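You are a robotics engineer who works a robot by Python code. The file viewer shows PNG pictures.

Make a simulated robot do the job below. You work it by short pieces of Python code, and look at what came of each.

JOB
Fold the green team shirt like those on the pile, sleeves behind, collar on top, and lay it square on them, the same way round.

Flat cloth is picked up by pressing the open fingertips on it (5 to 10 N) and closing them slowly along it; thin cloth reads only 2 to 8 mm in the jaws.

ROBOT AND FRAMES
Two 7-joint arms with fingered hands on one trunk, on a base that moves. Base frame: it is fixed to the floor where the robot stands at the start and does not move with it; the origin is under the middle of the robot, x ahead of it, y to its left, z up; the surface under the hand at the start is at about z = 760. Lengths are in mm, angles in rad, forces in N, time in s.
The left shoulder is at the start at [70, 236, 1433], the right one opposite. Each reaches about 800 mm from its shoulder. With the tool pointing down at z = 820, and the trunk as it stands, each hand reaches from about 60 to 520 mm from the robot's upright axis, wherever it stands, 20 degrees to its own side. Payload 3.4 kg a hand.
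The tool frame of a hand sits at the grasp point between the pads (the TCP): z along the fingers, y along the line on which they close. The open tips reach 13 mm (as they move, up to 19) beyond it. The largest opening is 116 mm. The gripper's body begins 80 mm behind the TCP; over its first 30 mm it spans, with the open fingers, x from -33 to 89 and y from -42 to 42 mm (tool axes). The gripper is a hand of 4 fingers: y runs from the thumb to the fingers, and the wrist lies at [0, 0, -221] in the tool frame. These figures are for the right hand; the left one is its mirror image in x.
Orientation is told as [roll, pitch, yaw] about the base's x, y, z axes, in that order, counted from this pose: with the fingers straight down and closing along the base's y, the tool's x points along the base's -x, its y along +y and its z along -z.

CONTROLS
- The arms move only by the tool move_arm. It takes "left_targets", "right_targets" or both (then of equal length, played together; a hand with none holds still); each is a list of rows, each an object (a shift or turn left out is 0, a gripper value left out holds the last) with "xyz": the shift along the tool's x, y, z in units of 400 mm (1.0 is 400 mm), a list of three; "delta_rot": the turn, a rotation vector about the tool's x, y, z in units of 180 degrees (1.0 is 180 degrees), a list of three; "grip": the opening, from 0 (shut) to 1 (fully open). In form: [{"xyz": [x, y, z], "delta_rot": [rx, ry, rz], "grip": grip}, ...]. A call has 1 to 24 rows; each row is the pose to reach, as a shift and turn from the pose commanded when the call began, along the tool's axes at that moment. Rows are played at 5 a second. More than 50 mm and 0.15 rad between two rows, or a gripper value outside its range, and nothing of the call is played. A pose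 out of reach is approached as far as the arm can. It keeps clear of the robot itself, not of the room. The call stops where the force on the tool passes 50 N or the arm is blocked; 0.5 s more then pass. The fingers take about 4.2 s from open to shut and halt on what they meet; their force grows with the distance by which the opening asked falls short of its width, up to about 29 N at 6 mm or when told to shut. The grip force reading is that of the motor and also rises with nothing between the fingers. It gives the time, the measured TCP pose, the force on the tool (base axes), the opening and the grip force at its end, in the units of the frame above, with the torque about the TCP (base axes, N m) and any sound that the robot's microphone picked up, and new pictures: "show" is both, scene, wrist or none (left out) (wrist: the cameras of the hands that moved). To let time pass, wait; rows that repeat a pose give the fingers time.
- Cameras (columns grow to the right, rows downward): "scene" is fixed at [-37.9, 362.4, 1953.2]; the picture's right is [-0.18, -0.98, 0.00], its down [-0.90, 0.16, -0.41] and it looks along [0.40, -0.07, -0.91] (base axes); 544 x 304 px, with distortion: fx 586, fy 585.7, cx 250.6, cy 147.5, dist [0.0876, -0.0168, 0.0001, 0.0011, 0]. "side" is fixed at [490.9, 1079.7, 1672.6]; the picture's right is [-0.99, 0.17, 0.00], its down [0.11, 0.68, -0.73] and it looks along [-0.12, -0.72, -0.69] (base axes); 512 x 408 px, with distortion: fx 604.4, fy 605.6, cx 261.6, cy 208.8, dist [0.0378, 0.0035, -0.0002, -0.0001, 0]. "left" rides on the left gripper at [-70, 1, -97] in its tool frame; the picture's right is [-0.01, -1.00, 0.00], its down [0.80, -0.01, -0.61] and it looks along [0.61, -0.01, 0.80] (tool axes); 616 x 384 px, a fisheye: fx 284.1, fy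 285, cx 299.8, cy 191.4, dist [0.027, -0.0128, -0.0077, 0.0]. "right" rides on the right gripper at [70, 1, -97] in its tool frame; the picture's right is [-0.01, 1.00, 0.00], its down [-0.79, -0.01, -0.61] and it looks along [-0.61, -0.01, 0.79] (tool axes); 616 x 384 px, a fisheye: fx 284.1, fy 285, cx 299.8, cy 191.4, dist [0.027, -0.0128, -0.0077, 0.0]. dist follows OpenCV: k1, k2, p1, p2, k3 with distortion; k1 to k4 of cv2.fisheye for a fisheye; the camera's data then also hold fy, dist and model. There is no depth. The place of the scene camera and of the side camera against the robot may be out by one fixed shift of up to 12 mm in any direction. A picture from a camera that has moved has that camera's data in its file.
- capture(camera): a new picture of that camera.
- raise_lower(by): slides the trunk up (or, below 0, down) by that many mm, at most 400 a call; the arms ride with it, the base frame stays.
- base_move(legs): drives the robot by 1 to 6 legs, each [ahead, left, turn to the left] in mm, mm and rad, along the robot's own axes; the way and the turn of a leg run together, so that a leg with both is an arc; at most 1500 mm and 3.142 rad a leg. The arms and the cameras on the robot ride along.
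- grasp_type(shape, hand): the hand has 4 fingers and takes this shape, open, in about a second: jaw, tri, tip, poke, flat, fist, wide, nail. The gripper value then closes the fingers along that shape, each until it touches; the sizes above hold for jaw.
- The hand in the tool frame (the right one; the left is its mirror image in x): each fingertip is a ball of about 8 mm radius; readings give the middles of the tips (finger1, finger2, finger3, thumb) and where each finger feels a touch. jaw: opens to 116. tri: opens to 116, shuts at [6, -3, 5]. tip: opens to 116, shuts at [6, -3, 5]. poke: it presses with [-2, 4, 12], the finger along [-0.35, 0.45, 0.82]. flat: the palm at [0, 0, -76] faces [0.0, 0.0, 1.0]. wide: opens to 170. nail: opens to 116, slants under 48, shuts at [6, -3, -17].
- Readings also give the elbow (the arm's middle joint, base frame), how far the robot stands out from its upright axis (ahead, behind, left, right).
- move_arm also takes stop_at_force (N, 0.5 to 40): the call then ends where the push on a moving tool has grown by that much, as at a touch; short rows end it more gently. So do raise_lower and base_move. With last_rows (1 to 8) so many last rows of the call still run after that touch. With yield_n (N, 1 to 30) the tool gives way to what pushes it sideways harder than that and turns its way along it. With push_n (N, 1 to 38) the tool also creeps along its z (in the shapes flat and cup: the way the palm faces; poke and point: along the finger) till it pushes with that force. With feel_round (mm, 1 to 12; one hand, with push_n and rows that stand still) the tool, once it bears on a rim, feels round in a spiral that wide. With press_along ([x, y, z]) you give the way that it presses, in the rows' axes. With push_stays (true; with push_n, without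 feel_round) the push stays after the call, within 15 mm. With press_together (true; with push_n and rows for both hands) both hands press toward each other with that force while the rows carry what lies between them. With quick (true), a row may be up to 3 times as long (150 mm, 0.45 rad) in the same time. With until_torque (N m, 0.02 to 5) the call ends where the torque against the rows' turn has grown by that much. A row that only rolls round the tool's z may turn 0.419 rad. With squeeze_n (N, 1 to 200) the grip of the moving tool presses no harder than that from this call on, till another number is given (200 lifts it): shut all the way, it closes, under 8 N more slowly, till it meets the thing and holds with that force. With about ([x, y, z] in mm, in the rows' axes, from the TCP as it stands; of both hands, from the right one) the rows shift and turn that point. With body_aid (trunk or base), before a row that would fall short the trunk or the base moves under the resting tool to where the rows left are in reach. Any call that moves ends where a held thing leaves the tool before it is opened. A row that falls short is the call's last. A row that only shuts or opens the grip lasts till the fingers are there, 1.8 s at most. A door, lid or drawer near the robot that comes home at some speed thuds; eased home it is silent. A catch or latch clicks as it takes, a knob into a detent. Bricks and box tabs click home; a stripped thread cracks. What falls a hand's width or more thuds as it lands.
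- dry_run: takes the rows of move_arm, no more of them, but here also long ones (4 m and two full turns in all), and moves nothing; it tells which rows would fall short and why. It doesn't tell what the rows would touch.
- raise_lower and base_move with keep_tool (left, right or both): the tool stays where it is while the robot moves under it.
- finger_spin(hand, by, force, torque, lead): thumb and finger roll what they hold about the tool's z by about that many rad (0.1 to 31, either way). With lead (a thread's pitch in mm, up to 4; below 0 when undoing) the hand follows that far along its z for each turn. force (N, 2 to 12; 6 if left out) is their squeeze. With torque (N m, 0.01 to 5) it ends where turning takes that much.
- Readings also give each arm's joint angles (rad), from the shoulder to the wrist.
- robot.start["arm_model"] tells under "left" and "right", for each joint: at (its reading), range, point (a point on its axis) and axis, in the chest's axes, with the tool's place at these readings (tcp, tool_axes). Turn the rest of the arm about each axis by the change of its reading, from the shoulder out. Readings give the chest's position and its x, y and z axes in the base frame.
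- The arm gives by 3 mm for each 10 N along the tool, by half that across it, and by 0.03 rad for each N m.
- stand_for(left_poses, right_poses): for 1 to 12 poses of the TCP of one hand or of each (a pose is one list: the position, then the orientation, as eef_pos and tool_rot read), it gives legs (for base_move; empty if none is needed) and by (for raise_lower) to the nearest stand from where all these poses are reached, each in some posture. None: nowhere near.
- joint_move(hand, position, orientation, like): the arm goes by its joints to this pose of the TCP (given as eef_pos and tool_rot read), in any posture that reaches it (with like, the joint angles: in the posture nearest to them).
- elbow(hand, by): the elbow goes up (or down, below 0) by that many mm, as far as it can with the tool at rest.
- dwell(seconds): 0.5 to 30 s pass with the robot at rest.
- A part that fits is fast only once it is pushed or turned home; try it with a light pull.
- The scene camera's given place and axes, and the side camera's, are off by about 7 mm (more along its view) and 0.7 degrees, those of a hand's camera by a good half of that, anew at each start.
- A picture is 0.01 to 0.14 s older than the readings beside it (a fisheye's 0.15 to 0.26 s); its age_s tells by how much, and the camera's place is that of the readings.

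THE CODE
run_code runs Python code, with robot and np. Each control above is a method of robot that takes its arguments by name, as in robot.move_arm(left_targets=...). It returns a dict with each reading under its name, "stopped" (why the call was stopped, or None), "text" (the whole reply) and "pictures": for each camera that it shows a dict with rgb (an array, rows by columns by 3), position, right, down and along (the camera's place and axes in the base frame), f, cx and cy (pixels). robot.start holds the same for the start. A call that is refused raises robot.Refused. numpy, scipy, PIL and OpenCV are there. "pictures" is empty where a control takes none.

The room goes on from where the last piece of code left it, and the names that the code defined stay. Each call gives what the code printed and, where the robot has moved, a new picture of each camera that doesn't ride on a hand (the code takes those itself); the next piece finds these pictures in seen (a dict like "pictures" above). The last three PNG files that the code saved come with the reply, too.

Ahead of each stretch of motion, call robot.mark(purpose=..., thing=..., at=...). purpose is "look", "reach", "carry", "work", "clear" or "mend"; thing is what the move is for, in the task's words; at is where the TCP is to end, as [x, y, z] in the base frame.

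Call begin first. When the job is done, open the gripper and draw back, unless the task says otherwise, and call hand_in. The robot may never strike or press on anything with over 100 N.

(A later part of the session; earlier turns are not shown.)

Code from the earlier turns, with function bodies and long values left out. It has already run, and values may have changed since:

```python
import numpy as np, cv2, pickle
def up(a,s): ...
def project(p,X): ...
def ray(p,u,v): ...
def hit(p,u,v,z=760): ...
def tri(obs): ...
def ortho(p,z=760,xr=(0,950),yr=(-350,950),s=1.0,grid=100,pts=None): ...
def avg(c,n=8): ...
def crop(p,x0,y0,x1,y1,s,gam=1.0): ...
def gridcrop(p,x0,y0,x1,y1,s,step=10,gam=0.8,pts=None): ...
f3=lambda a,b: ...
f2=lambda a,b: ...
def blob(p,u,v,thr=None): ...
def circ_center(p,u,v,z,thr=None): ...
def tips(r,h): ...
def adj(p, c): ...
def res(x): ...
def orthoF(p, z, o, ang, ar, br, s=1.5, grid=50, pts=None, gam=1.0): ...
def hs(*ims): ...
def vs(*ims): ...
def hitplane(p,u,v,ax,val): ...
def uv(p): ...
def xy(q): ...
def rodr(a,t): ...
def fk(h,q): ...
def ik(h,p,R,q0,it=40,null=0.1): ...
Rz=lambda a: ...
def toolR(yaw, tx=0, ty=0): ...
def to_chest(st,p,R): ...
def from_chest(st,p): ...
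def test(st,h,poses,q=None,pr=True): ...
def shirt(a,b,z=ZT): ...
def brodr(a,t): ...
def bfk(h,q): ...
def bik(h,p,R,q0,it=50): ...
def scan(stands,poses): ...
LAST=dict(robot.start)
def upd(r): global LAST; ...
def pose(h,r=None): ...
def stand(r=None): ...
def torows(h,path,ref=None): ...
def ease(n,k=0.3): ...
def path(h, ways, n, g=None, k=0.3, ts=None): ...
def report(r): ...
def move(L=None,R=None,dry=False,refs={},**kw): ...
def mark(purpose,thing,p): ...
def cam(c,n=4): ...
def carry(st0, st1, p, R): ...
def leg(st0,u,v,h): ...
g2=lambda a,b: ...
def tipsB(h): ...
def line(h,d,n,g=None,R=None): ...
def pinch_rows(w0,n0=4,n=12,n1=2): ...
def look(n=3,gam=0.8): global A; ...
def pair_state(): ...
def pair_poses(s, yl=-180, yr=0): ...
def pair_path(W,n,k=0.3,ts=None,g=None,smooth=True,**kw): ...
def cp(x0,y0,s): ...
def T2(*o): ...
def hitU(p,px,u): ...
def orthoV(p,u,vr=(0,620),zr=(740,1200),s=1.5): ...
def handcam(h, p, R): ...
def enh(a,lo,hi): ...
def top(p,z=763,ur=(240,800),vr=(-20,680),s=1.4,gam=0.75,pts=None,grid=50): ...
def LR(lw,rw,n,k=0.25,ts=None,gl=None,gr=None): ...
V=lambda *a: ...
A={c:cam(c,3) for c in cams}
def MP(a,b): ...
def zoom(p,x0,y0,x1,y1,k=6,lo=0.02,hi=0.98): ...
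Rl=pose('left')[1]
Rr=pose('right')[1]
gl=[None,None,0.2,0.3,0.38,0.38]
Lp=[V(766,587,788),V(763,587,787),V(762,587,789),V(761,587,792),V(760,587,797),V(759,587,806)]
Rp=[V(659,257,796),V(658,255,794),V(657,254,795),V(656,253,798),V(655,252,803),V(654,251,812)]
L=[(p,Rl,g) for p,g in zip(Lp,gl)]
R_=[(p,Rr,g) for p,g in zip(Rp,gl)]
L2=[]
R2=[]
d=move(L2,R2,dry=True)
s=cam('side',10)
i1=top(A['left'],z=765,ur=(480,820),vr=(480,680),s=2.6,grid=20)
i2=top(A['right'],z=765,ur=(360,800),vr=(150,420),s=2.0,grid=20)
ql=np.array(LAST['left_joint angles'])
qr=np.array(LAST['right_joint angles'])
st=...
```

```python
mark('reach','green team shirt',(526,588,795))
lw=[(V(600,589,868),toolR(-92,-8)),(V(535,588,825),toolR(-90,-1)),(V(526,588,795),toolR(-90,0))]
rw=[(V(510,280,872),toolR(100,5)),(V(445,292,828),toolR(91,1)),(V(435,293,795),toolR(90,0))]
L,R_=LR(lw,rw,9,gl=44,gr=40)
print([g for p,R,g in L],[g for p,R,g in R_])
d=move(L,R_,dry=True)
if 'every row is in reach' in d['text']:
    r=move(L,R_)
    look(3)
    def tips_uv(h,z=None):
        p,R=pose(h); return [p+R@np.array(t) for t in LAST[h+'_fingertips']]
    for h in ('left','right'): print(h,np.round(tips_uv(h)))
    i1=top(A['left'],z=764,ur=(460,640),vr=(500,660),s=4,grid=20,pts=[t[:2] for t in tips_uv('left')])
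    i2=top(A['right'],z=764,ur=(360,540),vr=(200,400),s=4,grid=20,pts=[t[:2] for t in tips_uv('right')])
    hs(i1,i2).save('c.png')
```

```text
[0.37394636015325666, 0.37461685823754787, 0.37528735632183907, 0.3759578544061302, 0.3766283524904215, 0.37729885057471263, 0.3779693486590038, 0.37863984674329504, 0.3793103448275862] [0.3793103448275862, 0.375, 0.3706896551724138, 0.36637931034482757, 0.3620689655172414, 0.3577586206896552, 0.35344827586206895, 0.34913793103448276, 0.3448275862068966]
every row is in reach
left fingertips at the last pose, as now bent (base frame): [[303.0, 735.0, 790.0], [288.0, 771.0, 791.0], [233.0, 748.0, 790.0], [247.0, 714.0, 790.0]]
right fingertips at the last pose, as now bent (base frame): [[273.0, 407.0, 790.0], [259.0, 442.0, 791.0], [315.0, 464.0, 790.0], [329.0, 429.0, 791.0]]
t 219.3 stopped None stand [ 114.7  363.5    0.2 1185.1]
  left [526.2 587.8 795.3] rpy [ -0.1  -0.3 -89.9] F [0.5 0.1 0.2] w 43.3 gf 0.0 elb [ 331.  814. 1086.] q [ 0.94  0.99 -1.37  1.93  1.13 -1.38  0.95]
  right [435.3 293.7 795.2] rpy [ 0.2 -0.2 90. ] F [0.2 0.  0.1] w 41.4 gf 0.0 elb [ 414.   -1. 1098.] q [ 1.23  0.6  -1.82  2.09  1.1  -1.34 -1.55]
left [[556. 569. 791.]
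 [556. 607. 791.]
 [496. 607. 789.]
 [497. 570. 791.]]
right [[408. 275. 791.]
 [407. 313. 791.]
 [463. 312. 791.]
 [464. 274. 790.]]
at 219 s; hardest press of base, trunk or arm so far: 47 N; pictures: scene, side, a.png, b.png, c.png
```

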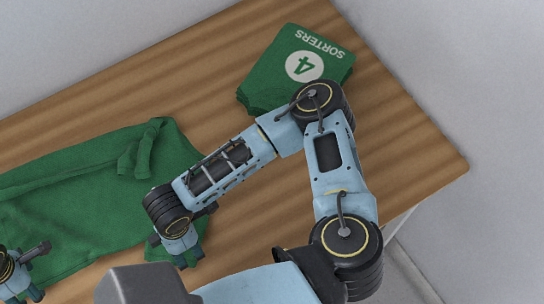

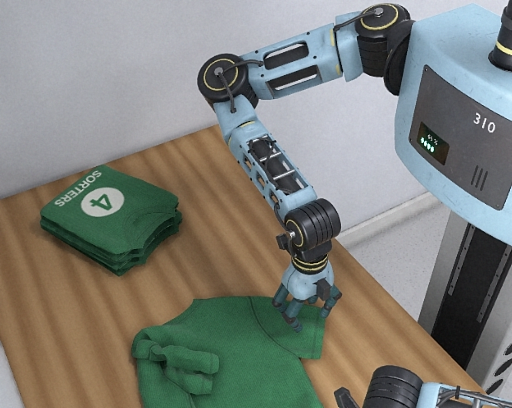

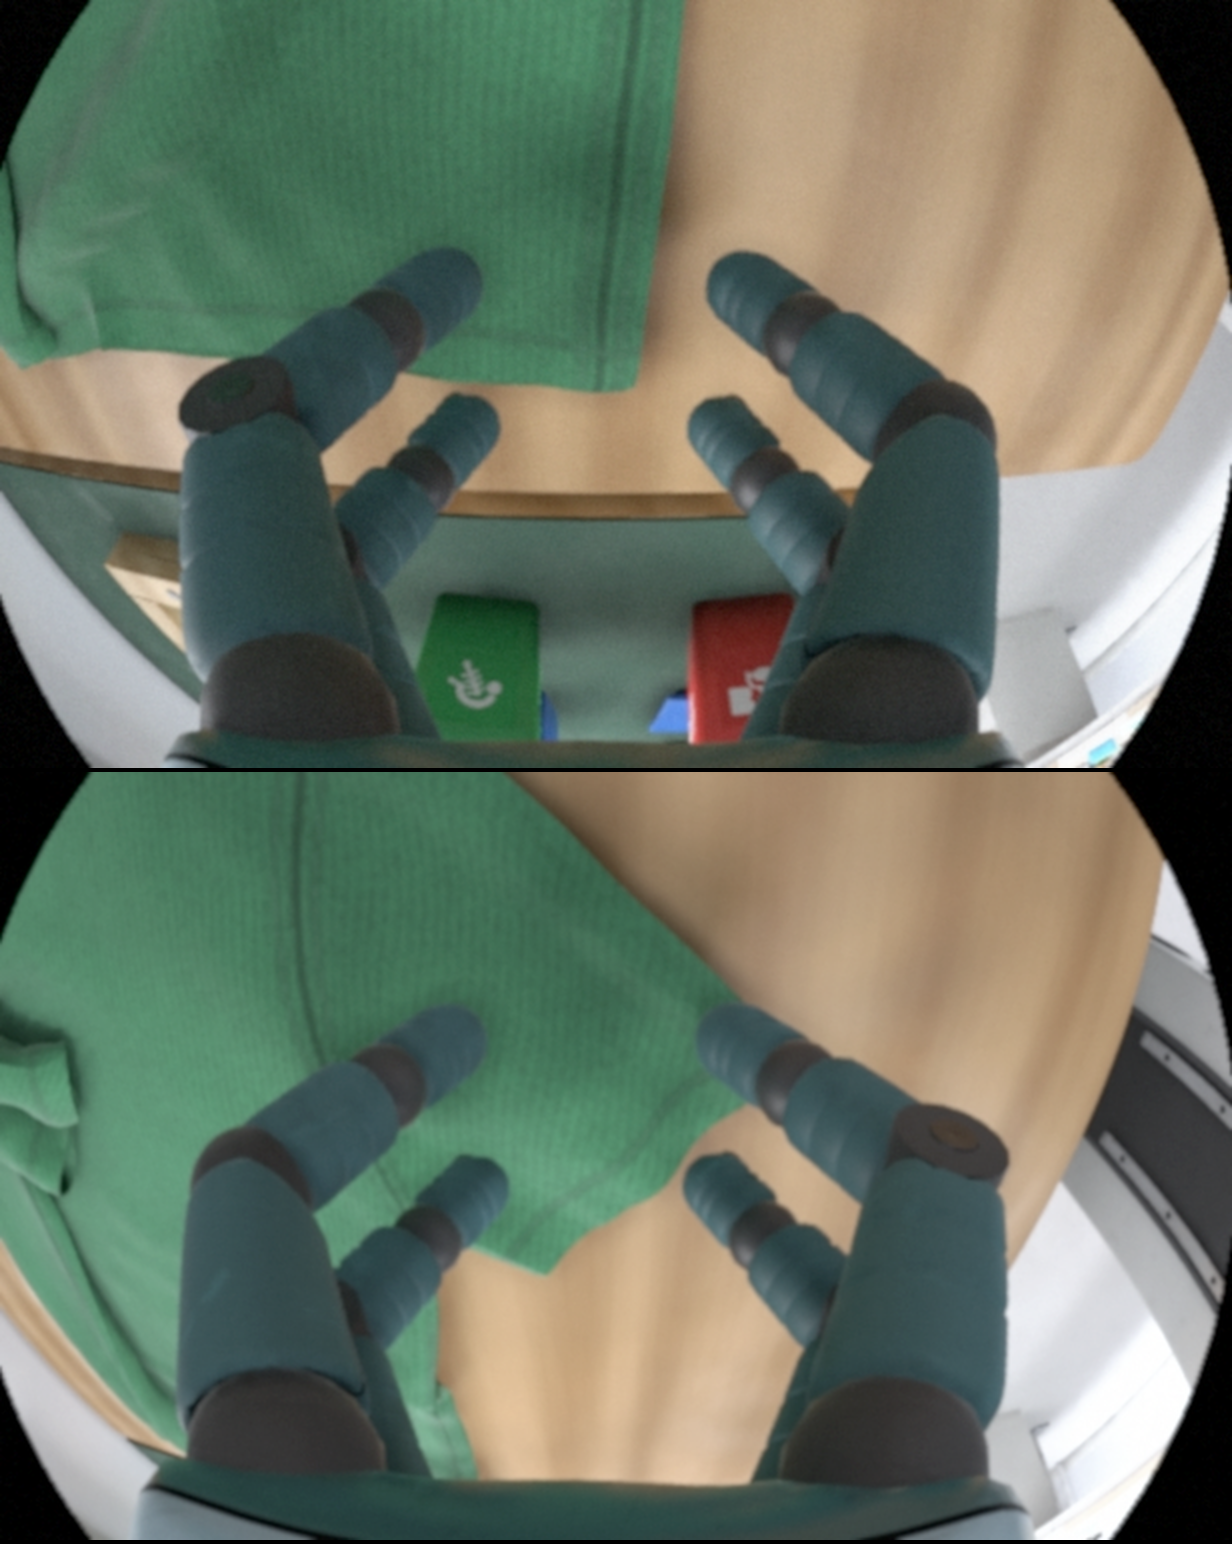

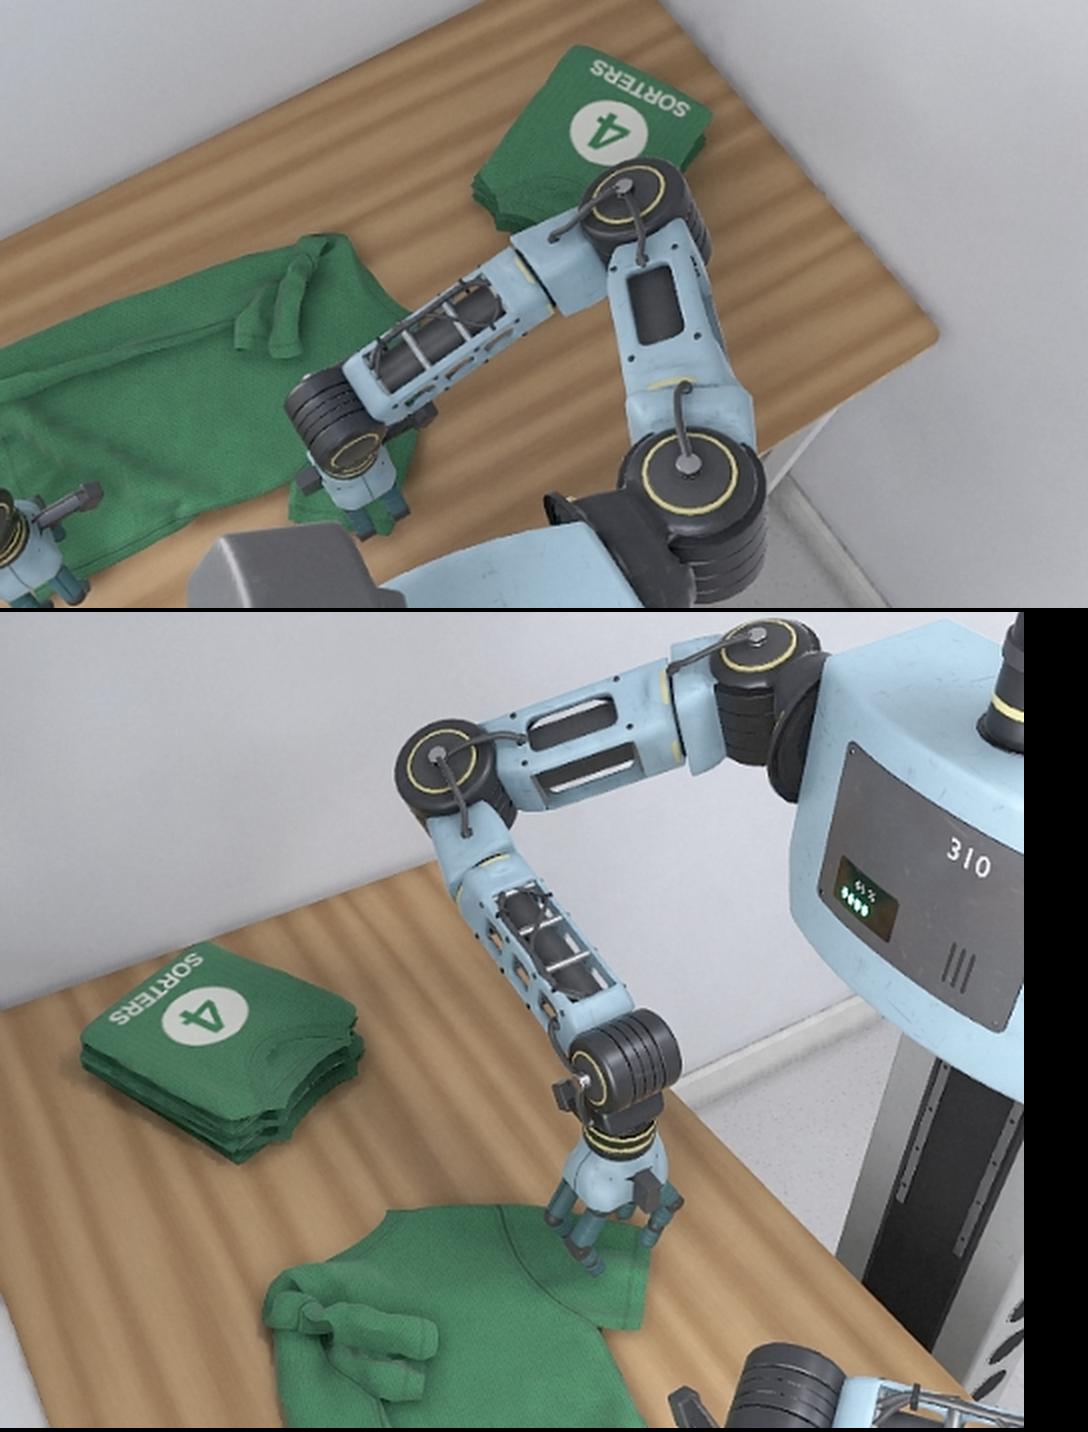

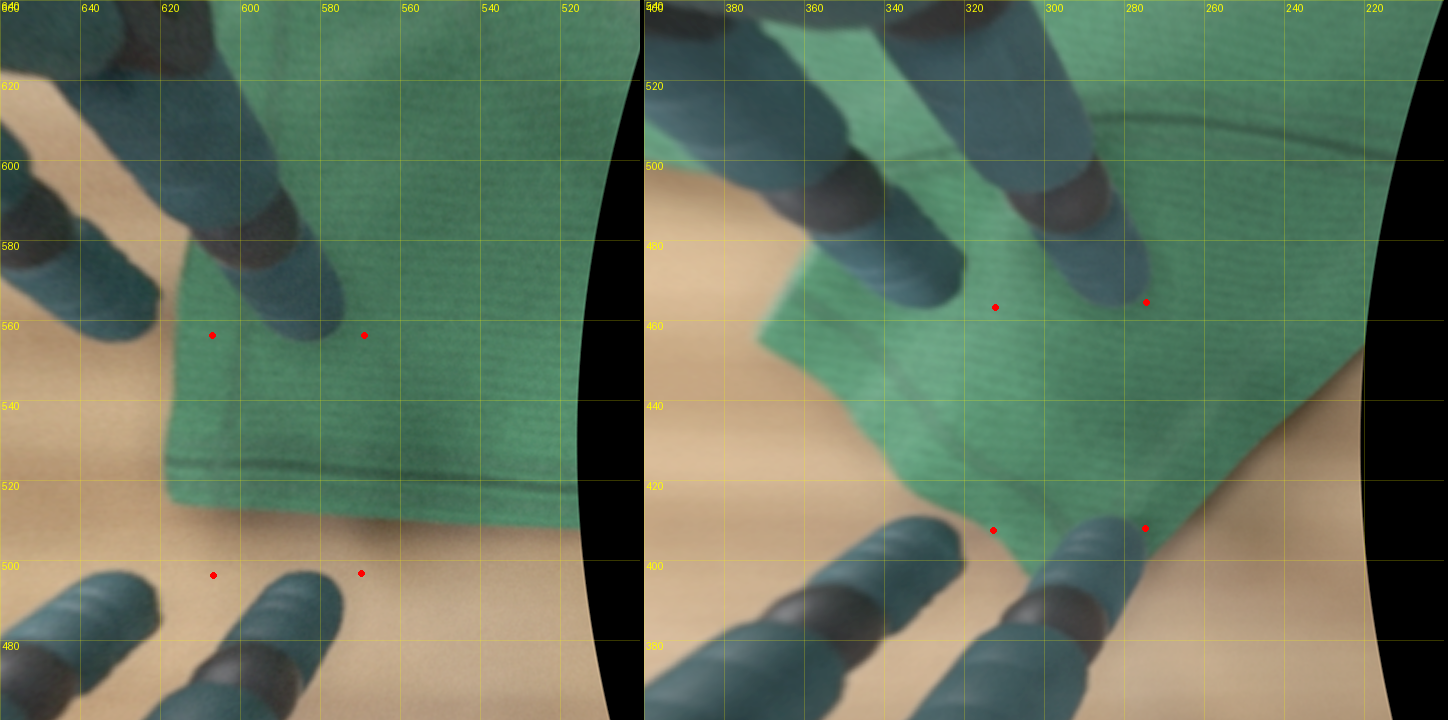

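```python
mark('reach','green team shirt',(531,588,776))
L,R_=LR([(V(531,588,777),toolR(-91,0))],[(V(436,291,777),toolR(90,0))],3)
r=move(L,R_)
if not r['stopped']:
    rl=pinch_rows(44,n0=5,n=10,n1=1); rr=pinch_rows(41,n0=5,n=10,n1=1)
    print(rl[0],rl[6],rl[-1],len(rl))
    r=robot.move_arm(left_targets=rl,right_targets=rr,push_n=9); upd(r); report(r)
    look(2)
```

```text
t 220.4 stopped None stand [ 114.7  363.5    0.2 1185.1]
  left [530.8 588.1 777.2] rpy [ -0.   -0.1 -90.9] F [0.3 0.2 0.6] w 43.3 gf 0.0 elb [ 334.  809. 1079.] q [ 0.92  0.96 -1.38  1.88  1.1  -1.35  0.92]
  right [435.6 291.2 777.2] rpy [-0.1  0.1 90. ] F [-0.  -0.1  0.1] w 41.4 gf 0.1 elb [ 412.    1. 1090.] q [ 1.2   0.59 -1.85  2.06  1.05 -1.32 -1.56]
{'grip': 0.3793103448275862} {'grip': 0.30344827586206896} {'grip': 0.0} 16
t 227.5 stopped None stand [ 114.7  363.5    0.2 1185.2]
  left [531.  587.7 772. ] rpy [  0.2   0.1 -90.9] F [1.5 0.5 9. ] w 12.9 gf 28.7 elb [ 334.  806. 1076.] q [ 0.9   0.95 -1.38  1.86  1.09 -1.34  0.92]
  right [435.8 291.1 772.7] rpy [-0.3  0.1 90. ] F [ 1.3 -0.5  9.6] w 11.8 gf 29.2 elb [ 412.    2. 1088.] q [ 1.19  0.58 -1.85  2.05  1.04 -1.31 -1.56]
at 228 s; hardest press of base, trunk or arm so far: 47 N; pictures: scene, side, a.png, b.png
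```

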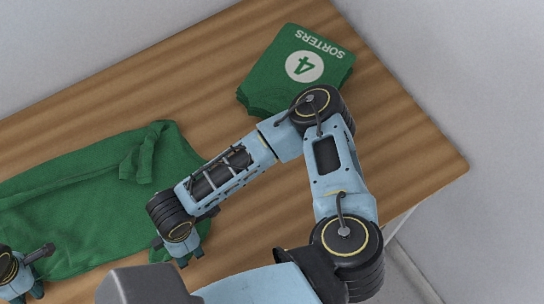

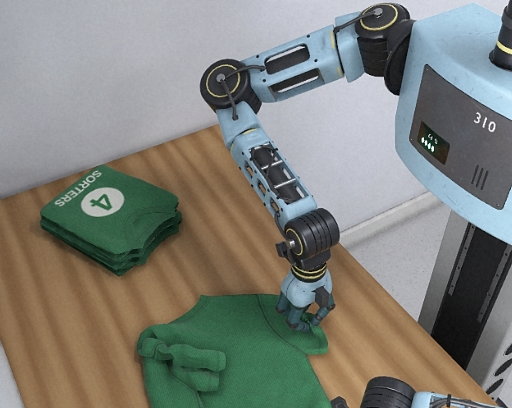

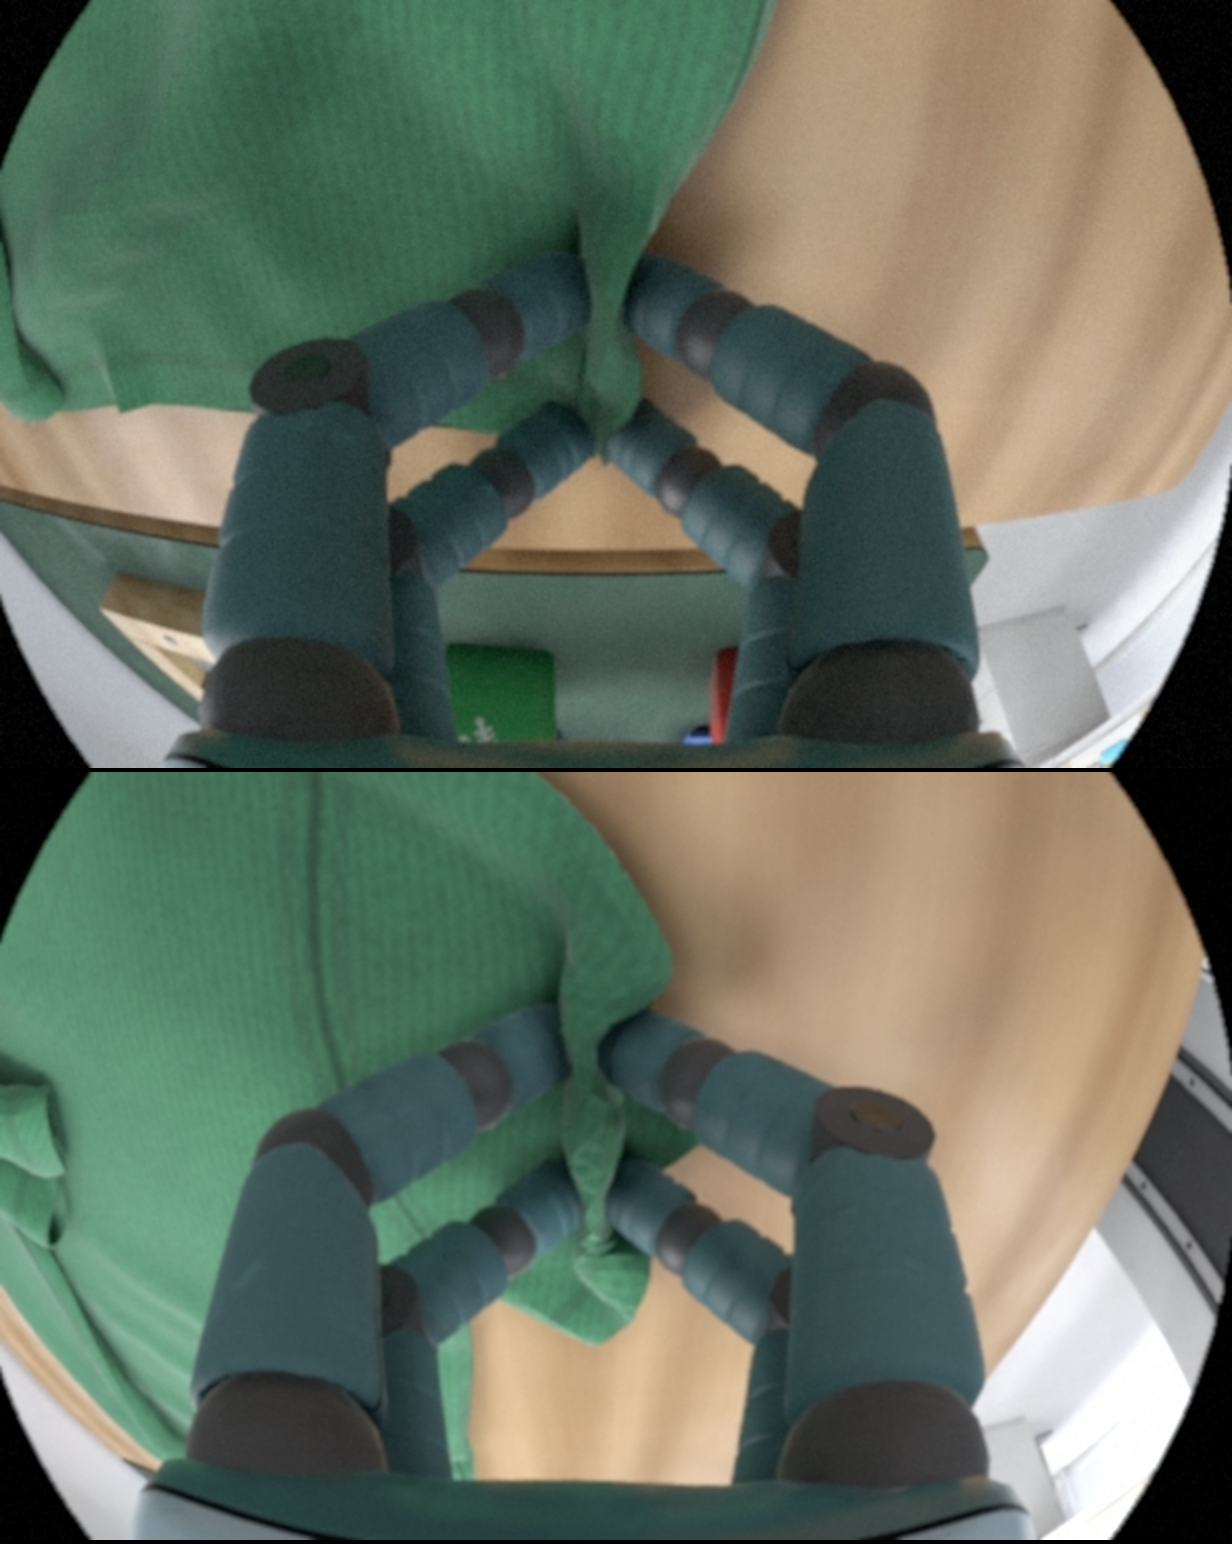

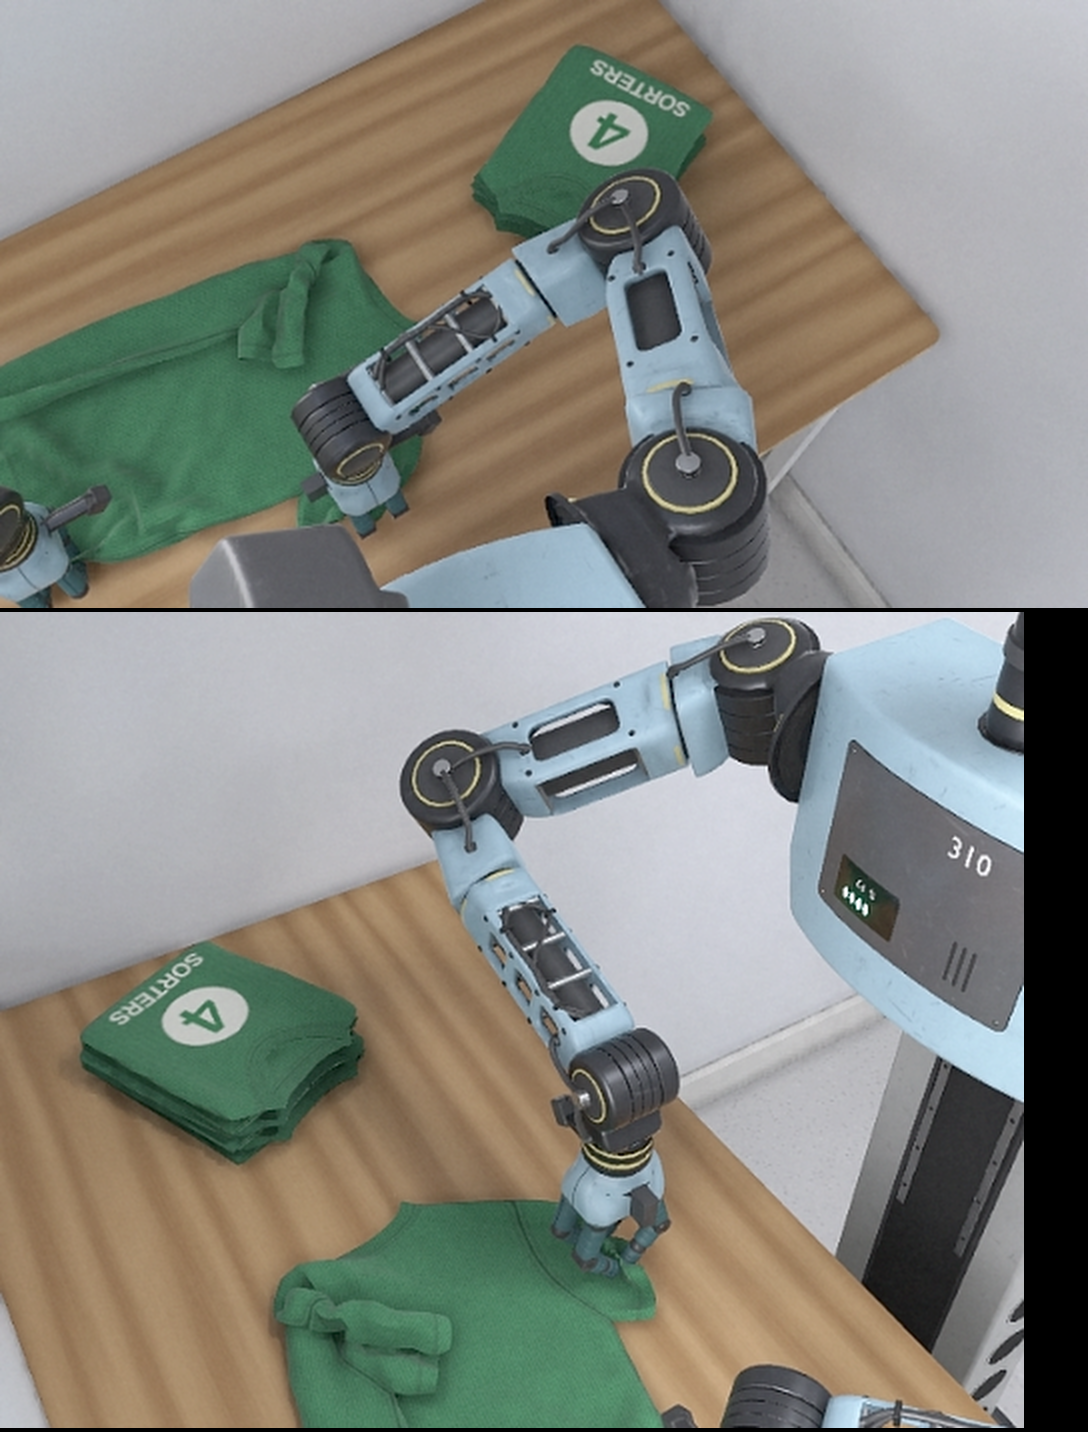

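```python
A={c:cam(c,6) for c in ('scene','side')}
im1=top(A['scene'],z=766,ur=(400,820),vr=(100,660),s=1.7,grid=20)
im2=top(A['side'],z=766,ur=(400,820),vr=(100,460),s=1.7,grid=20)
hs(im1,im2).save('c.png')
```

```text
at 228 s; hardest press of base, trunk or arm so far: 47 N; pictures: c.png
```

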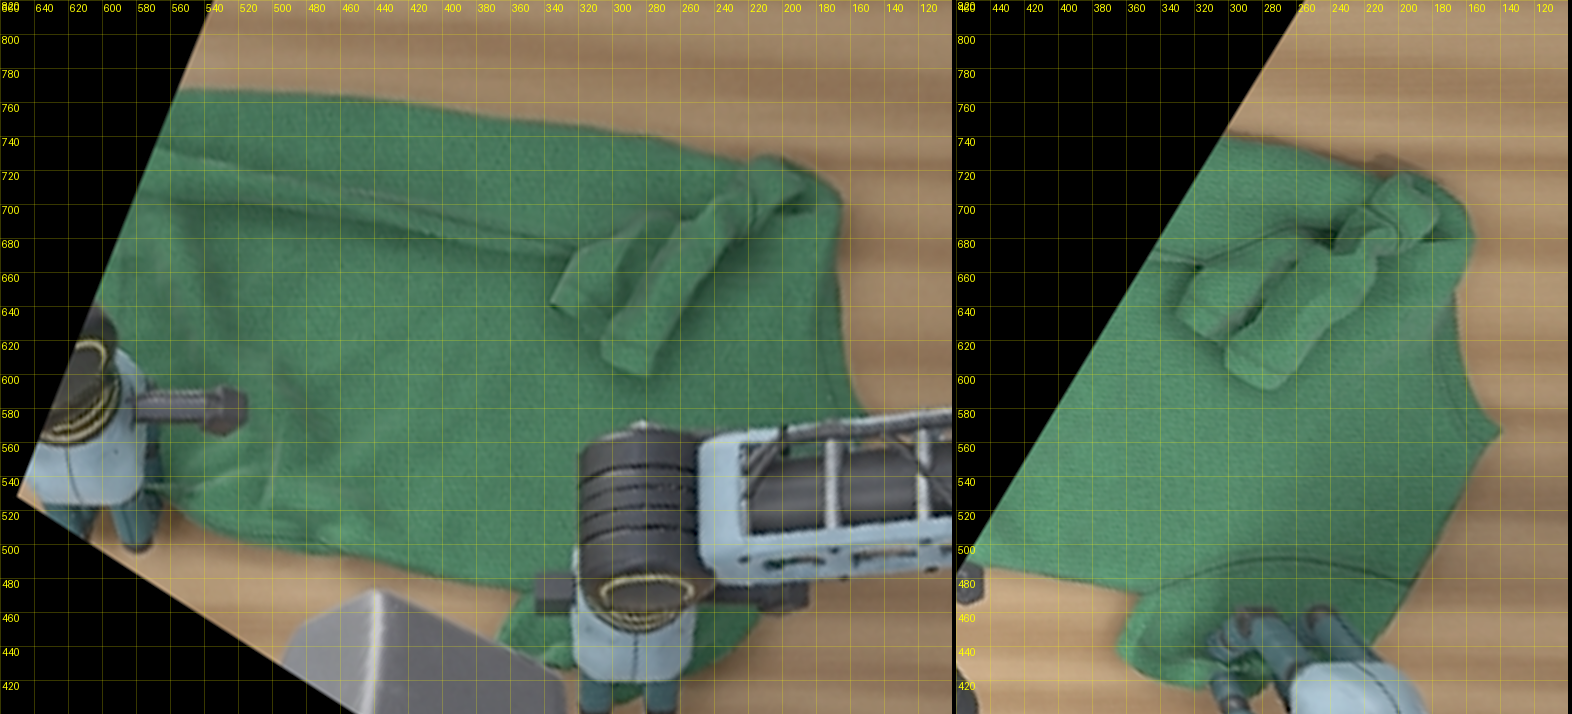

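```python
lw=[(V(544,601,790),toolR(-93,0)),(V(576,610,807),toolR(-97,5)),(V(598,607,803),toolR(-100,9)),(V(610,605,793),toolR(-101,12))]
rw=[(V(468,282,812),toolR(87,0)),(V(538,269,868),toolR(85,-5)),(V(598,261,842),toolR(84,-9)),(V(632,258,808),toolR(83,-12))]
L,R_=LR(lw,rw,18,ts=[0,0.2,0.55,0.8,1.0])
for a,b in zip(L,R_): print(a[0].round(),b[0].round(),round(np.linalg.norm(a[0]-b[0])))
d=move(L,R_,dry=True)
```

```text
[532. 589. 774.] [438. 290. 776.] 313
[534. 592. 777.] [443. 289. 783.] 316
[537. 595. 782.] [451. 286. 793.] 321
[541. 599. 787.] [461. 284. 805.] 326
[546. 602. 792.] [473. 281. 817.] 330
[552. 605. 796.] [486. 278. 831.] 335
[558. 607. 801.] [499. 276. 846.] 340
[565. 609. 804.] [513. 273. 858.] 344
[571. 610. 806.] [527. 271. 866.] 347
[578. 610. 807.] [542. 268. 868.] 349
[584. 609. 806.] [559. 266. 863.] 349
[590. 608. 805.] [576. 264. 855.] 349
[596. 607. 804.] [592. 262. 846.] 348
[601. 607. 802.] [605. 260. 837.] 348
[605. 606. 799.] [617. 259. 826.] 348
[607. 605. 796.] [625. 258. 818.] 348
[609. 605. 794.] [629. 258. 811.] 348
[610. 605. 793.] [632. 258. 808.] 348
every row is in reach
left fingertips at the last pose, as now bent (base frame): [[349.0, 772.0, 787.0], [342.0, 809.0, 787.0], [326.0, 806.0, 789.0], [332.0, 770.0, 790.0]]
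right fingertips at the last pose, as now bent (base frame): [[488.0, 456.0, 804.0], [477.0, 492.0, 804.0], [492.0, 496.0, 801.0], [503.0, 460.0, 800.0]]
at 228 s; hardest press of base, trunk or arm so far: 47 N; pictures: scene, side
```

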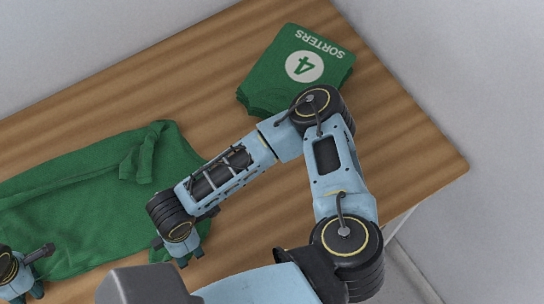

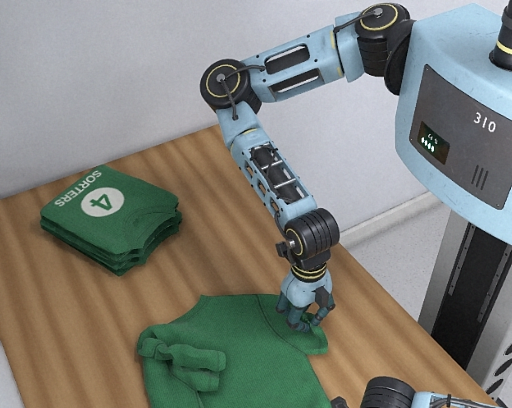

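```python
lw=[(V(544,600,790),toolR(-93,0)),(V(576,607,807),toolR(-97,5)),(V(598,604,803),toolR(-100,9)),(V(610,602,793),toolR(-101,12))]
L,R_=LR(lw,rw,18,ts=[0,0.2,0.55,0.8,1.0])
mark('work','green team shirt',(632,258,808))
r=move(L,R_)
look(3)
im1=top(A['scene'],z=766,ur=(460,820),vr=(100,660),s=1.7,grid=20)
im2=top(A['side'],z=766,ur=(460,820),vr=(100,460),s=1.7,grid=20)
hs(im1,im2).save('c.png')
```

```text
t 231.6 stopped None stand [ 114.7  363.5    0.2 1185.5]
  left [609.8 602.  789.8] rpy [ -11.9    0.1 -101.1] F [-0.8 -0.6  0.6] w 12.9 gf 29.0 elb [ 396.  745. 1078.] q [ 1.07  0.65 -1.35  1.29  1.3  -1.56  0.43]
  right [632.2 258.4 804.2] rpy [12.1 -0.3 83.1] F [-0.4  1.2 -0.2] w 11.4 gf 29.1 elb [ 444.   70. 1106.] q [ 1.27  0.32 -1.62  1.06  1.56 -1.44 -2.29]
at 232 s; hardest press of base, trunk or arm so far: 47 N; pictures: scene, side, a.png, b.png, c.png
```

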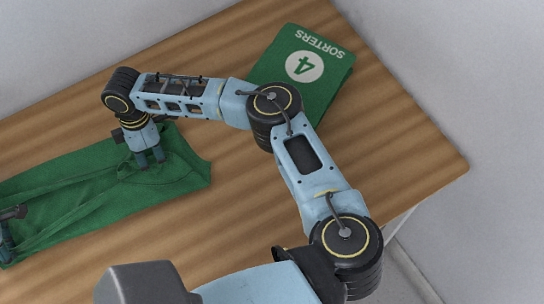

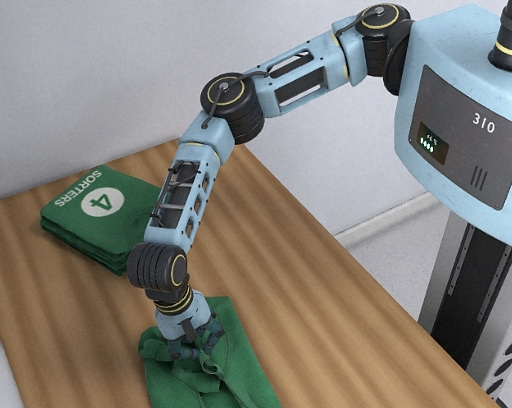

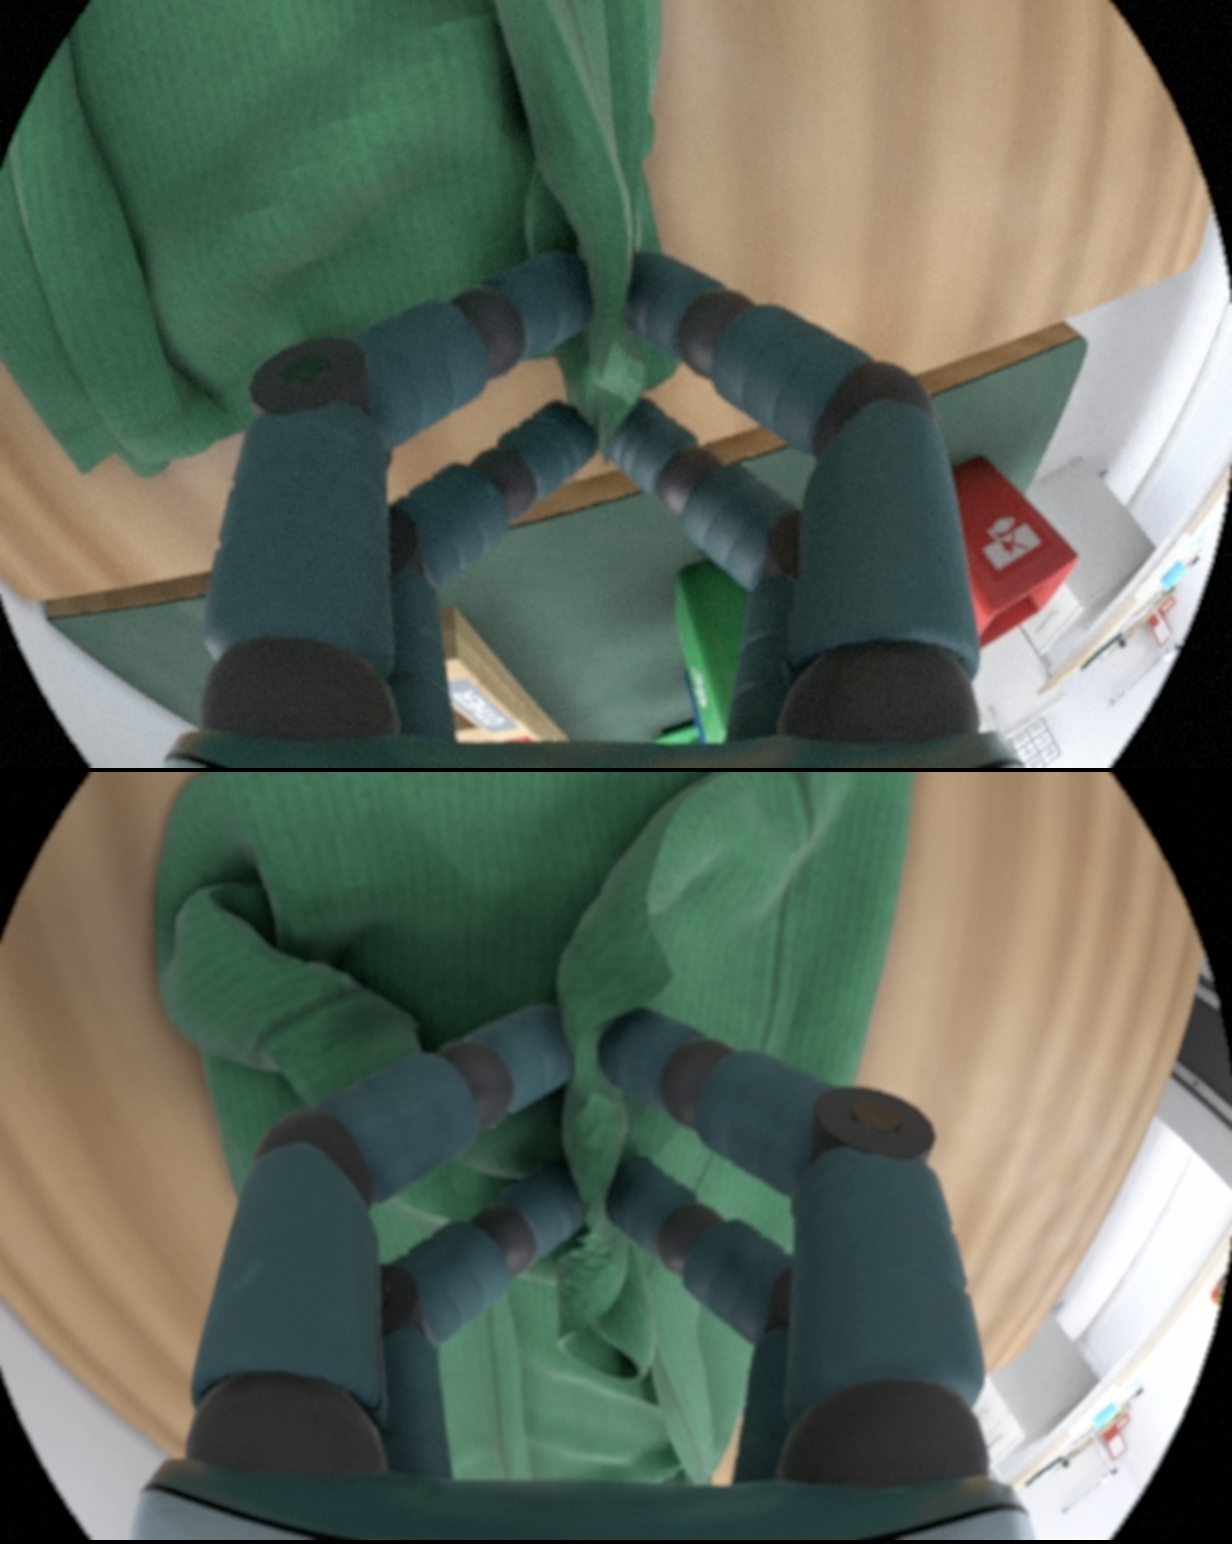

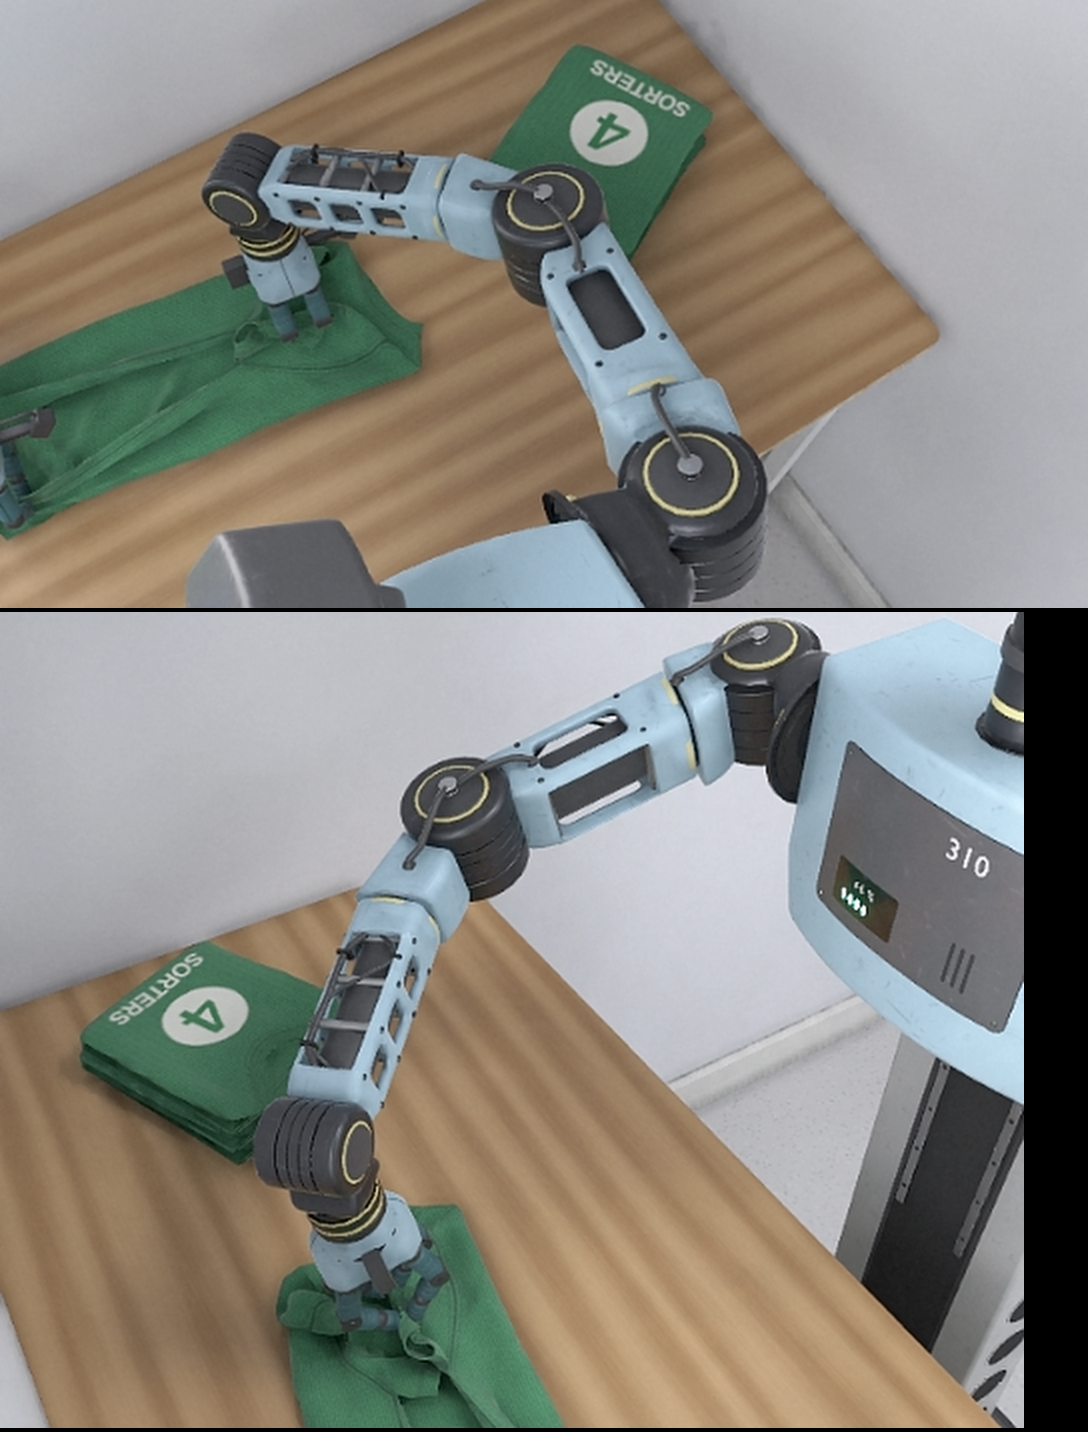

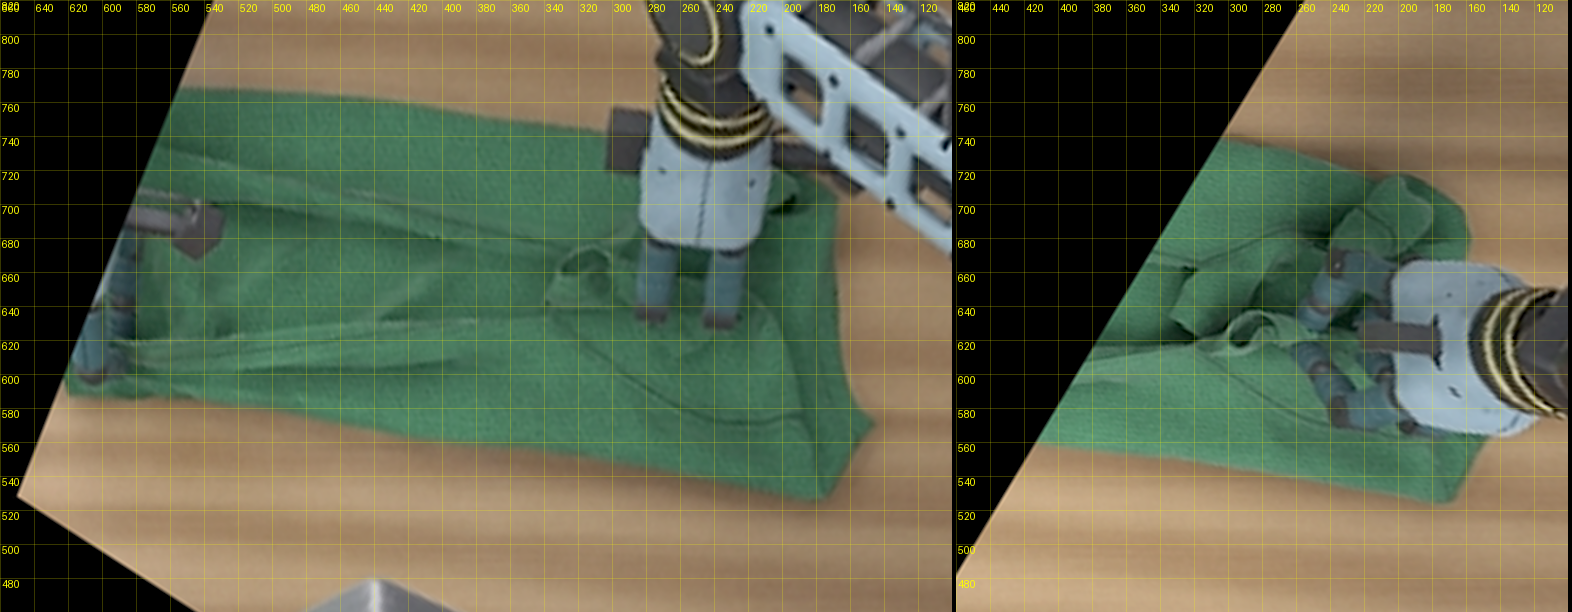

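```python
mark('clear','green team shirt',(575,215,885))
Rl=pose('left')[1]; Rr=pose('right')[1]
gs=[None,0.17,0.22,0.27,0.32,0.36,0.38]
Lp=[V(611,602,787),V(612,602,787),V(613,602,788),V(614,602,790),V(615,602,794),V(616,602,800),V(617,601,810)]
Rp=[V(636,257,801),V(638,257,801),V(639,257,802),V(640,257,804),V(641,257,808),V(642,257,814),V(642,256,824)]
L2=[(p,Rl,g) for p,g in zip(Lp,gs)]; R2=[(p,Rr,g) for p,g in zip(Rp,gs)]
lp=[V(618,598,828),V(620,588,848),V(622,572,864),V(625,553,875),V(628,535,882),V(630,520,886),V(632,510,888),V(633,505,889),V(633,503,890)]
rp=[V(639,253,842),V(632,248,858),V(621,241,870),V(608,234,878),V(596,227,883),V(586,221,885),V(580,217,885),V(576,215,885),V(575,215,885)]
ss=[0.04,0.15,0.29,0.44,0.59,0.73,0.86,0.96,1.0]
for s_,a,b in zip(ss,lp,rp):
    L2.append((a,toolR(-101-52*s_,-12*(-1)*(1-s_)*(1)),0.38)); R2.append((b,toolR(83-52*s_,-12*(1-s_)),0.38))
print(np.round(Rl-toolR(-101,12),2).max(),np.round(Rr-toolR(83,-12),2).max())
d=move(L2,R2,dry=True)
if 'every row is in reach' in d['text']:
    r=move(L2,R2)
    look(3)
    im1=top(A['scene'],z=766,ur=(460,820),vr=(100,660),s=1.7,grid=20)
    im2=top(A['side'],z=766,ur=(460,820),vr=(100,460),s=1.7,grid=20)
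    hs(im1,im2).save('c.png')
```

```text
0.0 -0.0
every row is in reach
left fingertips at the last pose, as now bent (base frame): [[392.0, 685.0, 889.0], [417.0, 713.0, 889.0], [405.0, 724.0, 887.0], [380.0, 697.0, 888.0]]
right fingertips at the last pose, as now bent (base frame): [[436.0, 404.0, 883.0], [458.0, 434.0, 883.0], [471.0, 425.0, 883.0], [449.0, 394.0, 883.0]]
t 235.5 stopped None stand [ 114.7  363.5    0.2 1185.6]
  left [633.1 502.7 890.4] rpy [   0.    -0.3 -153. ] F [-0.1  0.5 -0.1] w 42.9 gf 0.0 elb [ 422.  726. 1113.] q [ 1.24  0.57 -1.34  1.51  1.3  -1.6  -0.19]
  right [574.7 214.1 884.9] rpy [-0.2  0.3 31. ] F [ 0.  -0.2  0. ] w 42.9 gf 0.0 elb [ 405.  -36. 1146.] q [ 1.39  0.75 -1.6   1.82  1.4  -1.47 -1.03]
at 236 s; hardest press of base, trunk or arm so far: 47 N; pictures: scene, side, a.png, b.png, c.png
```

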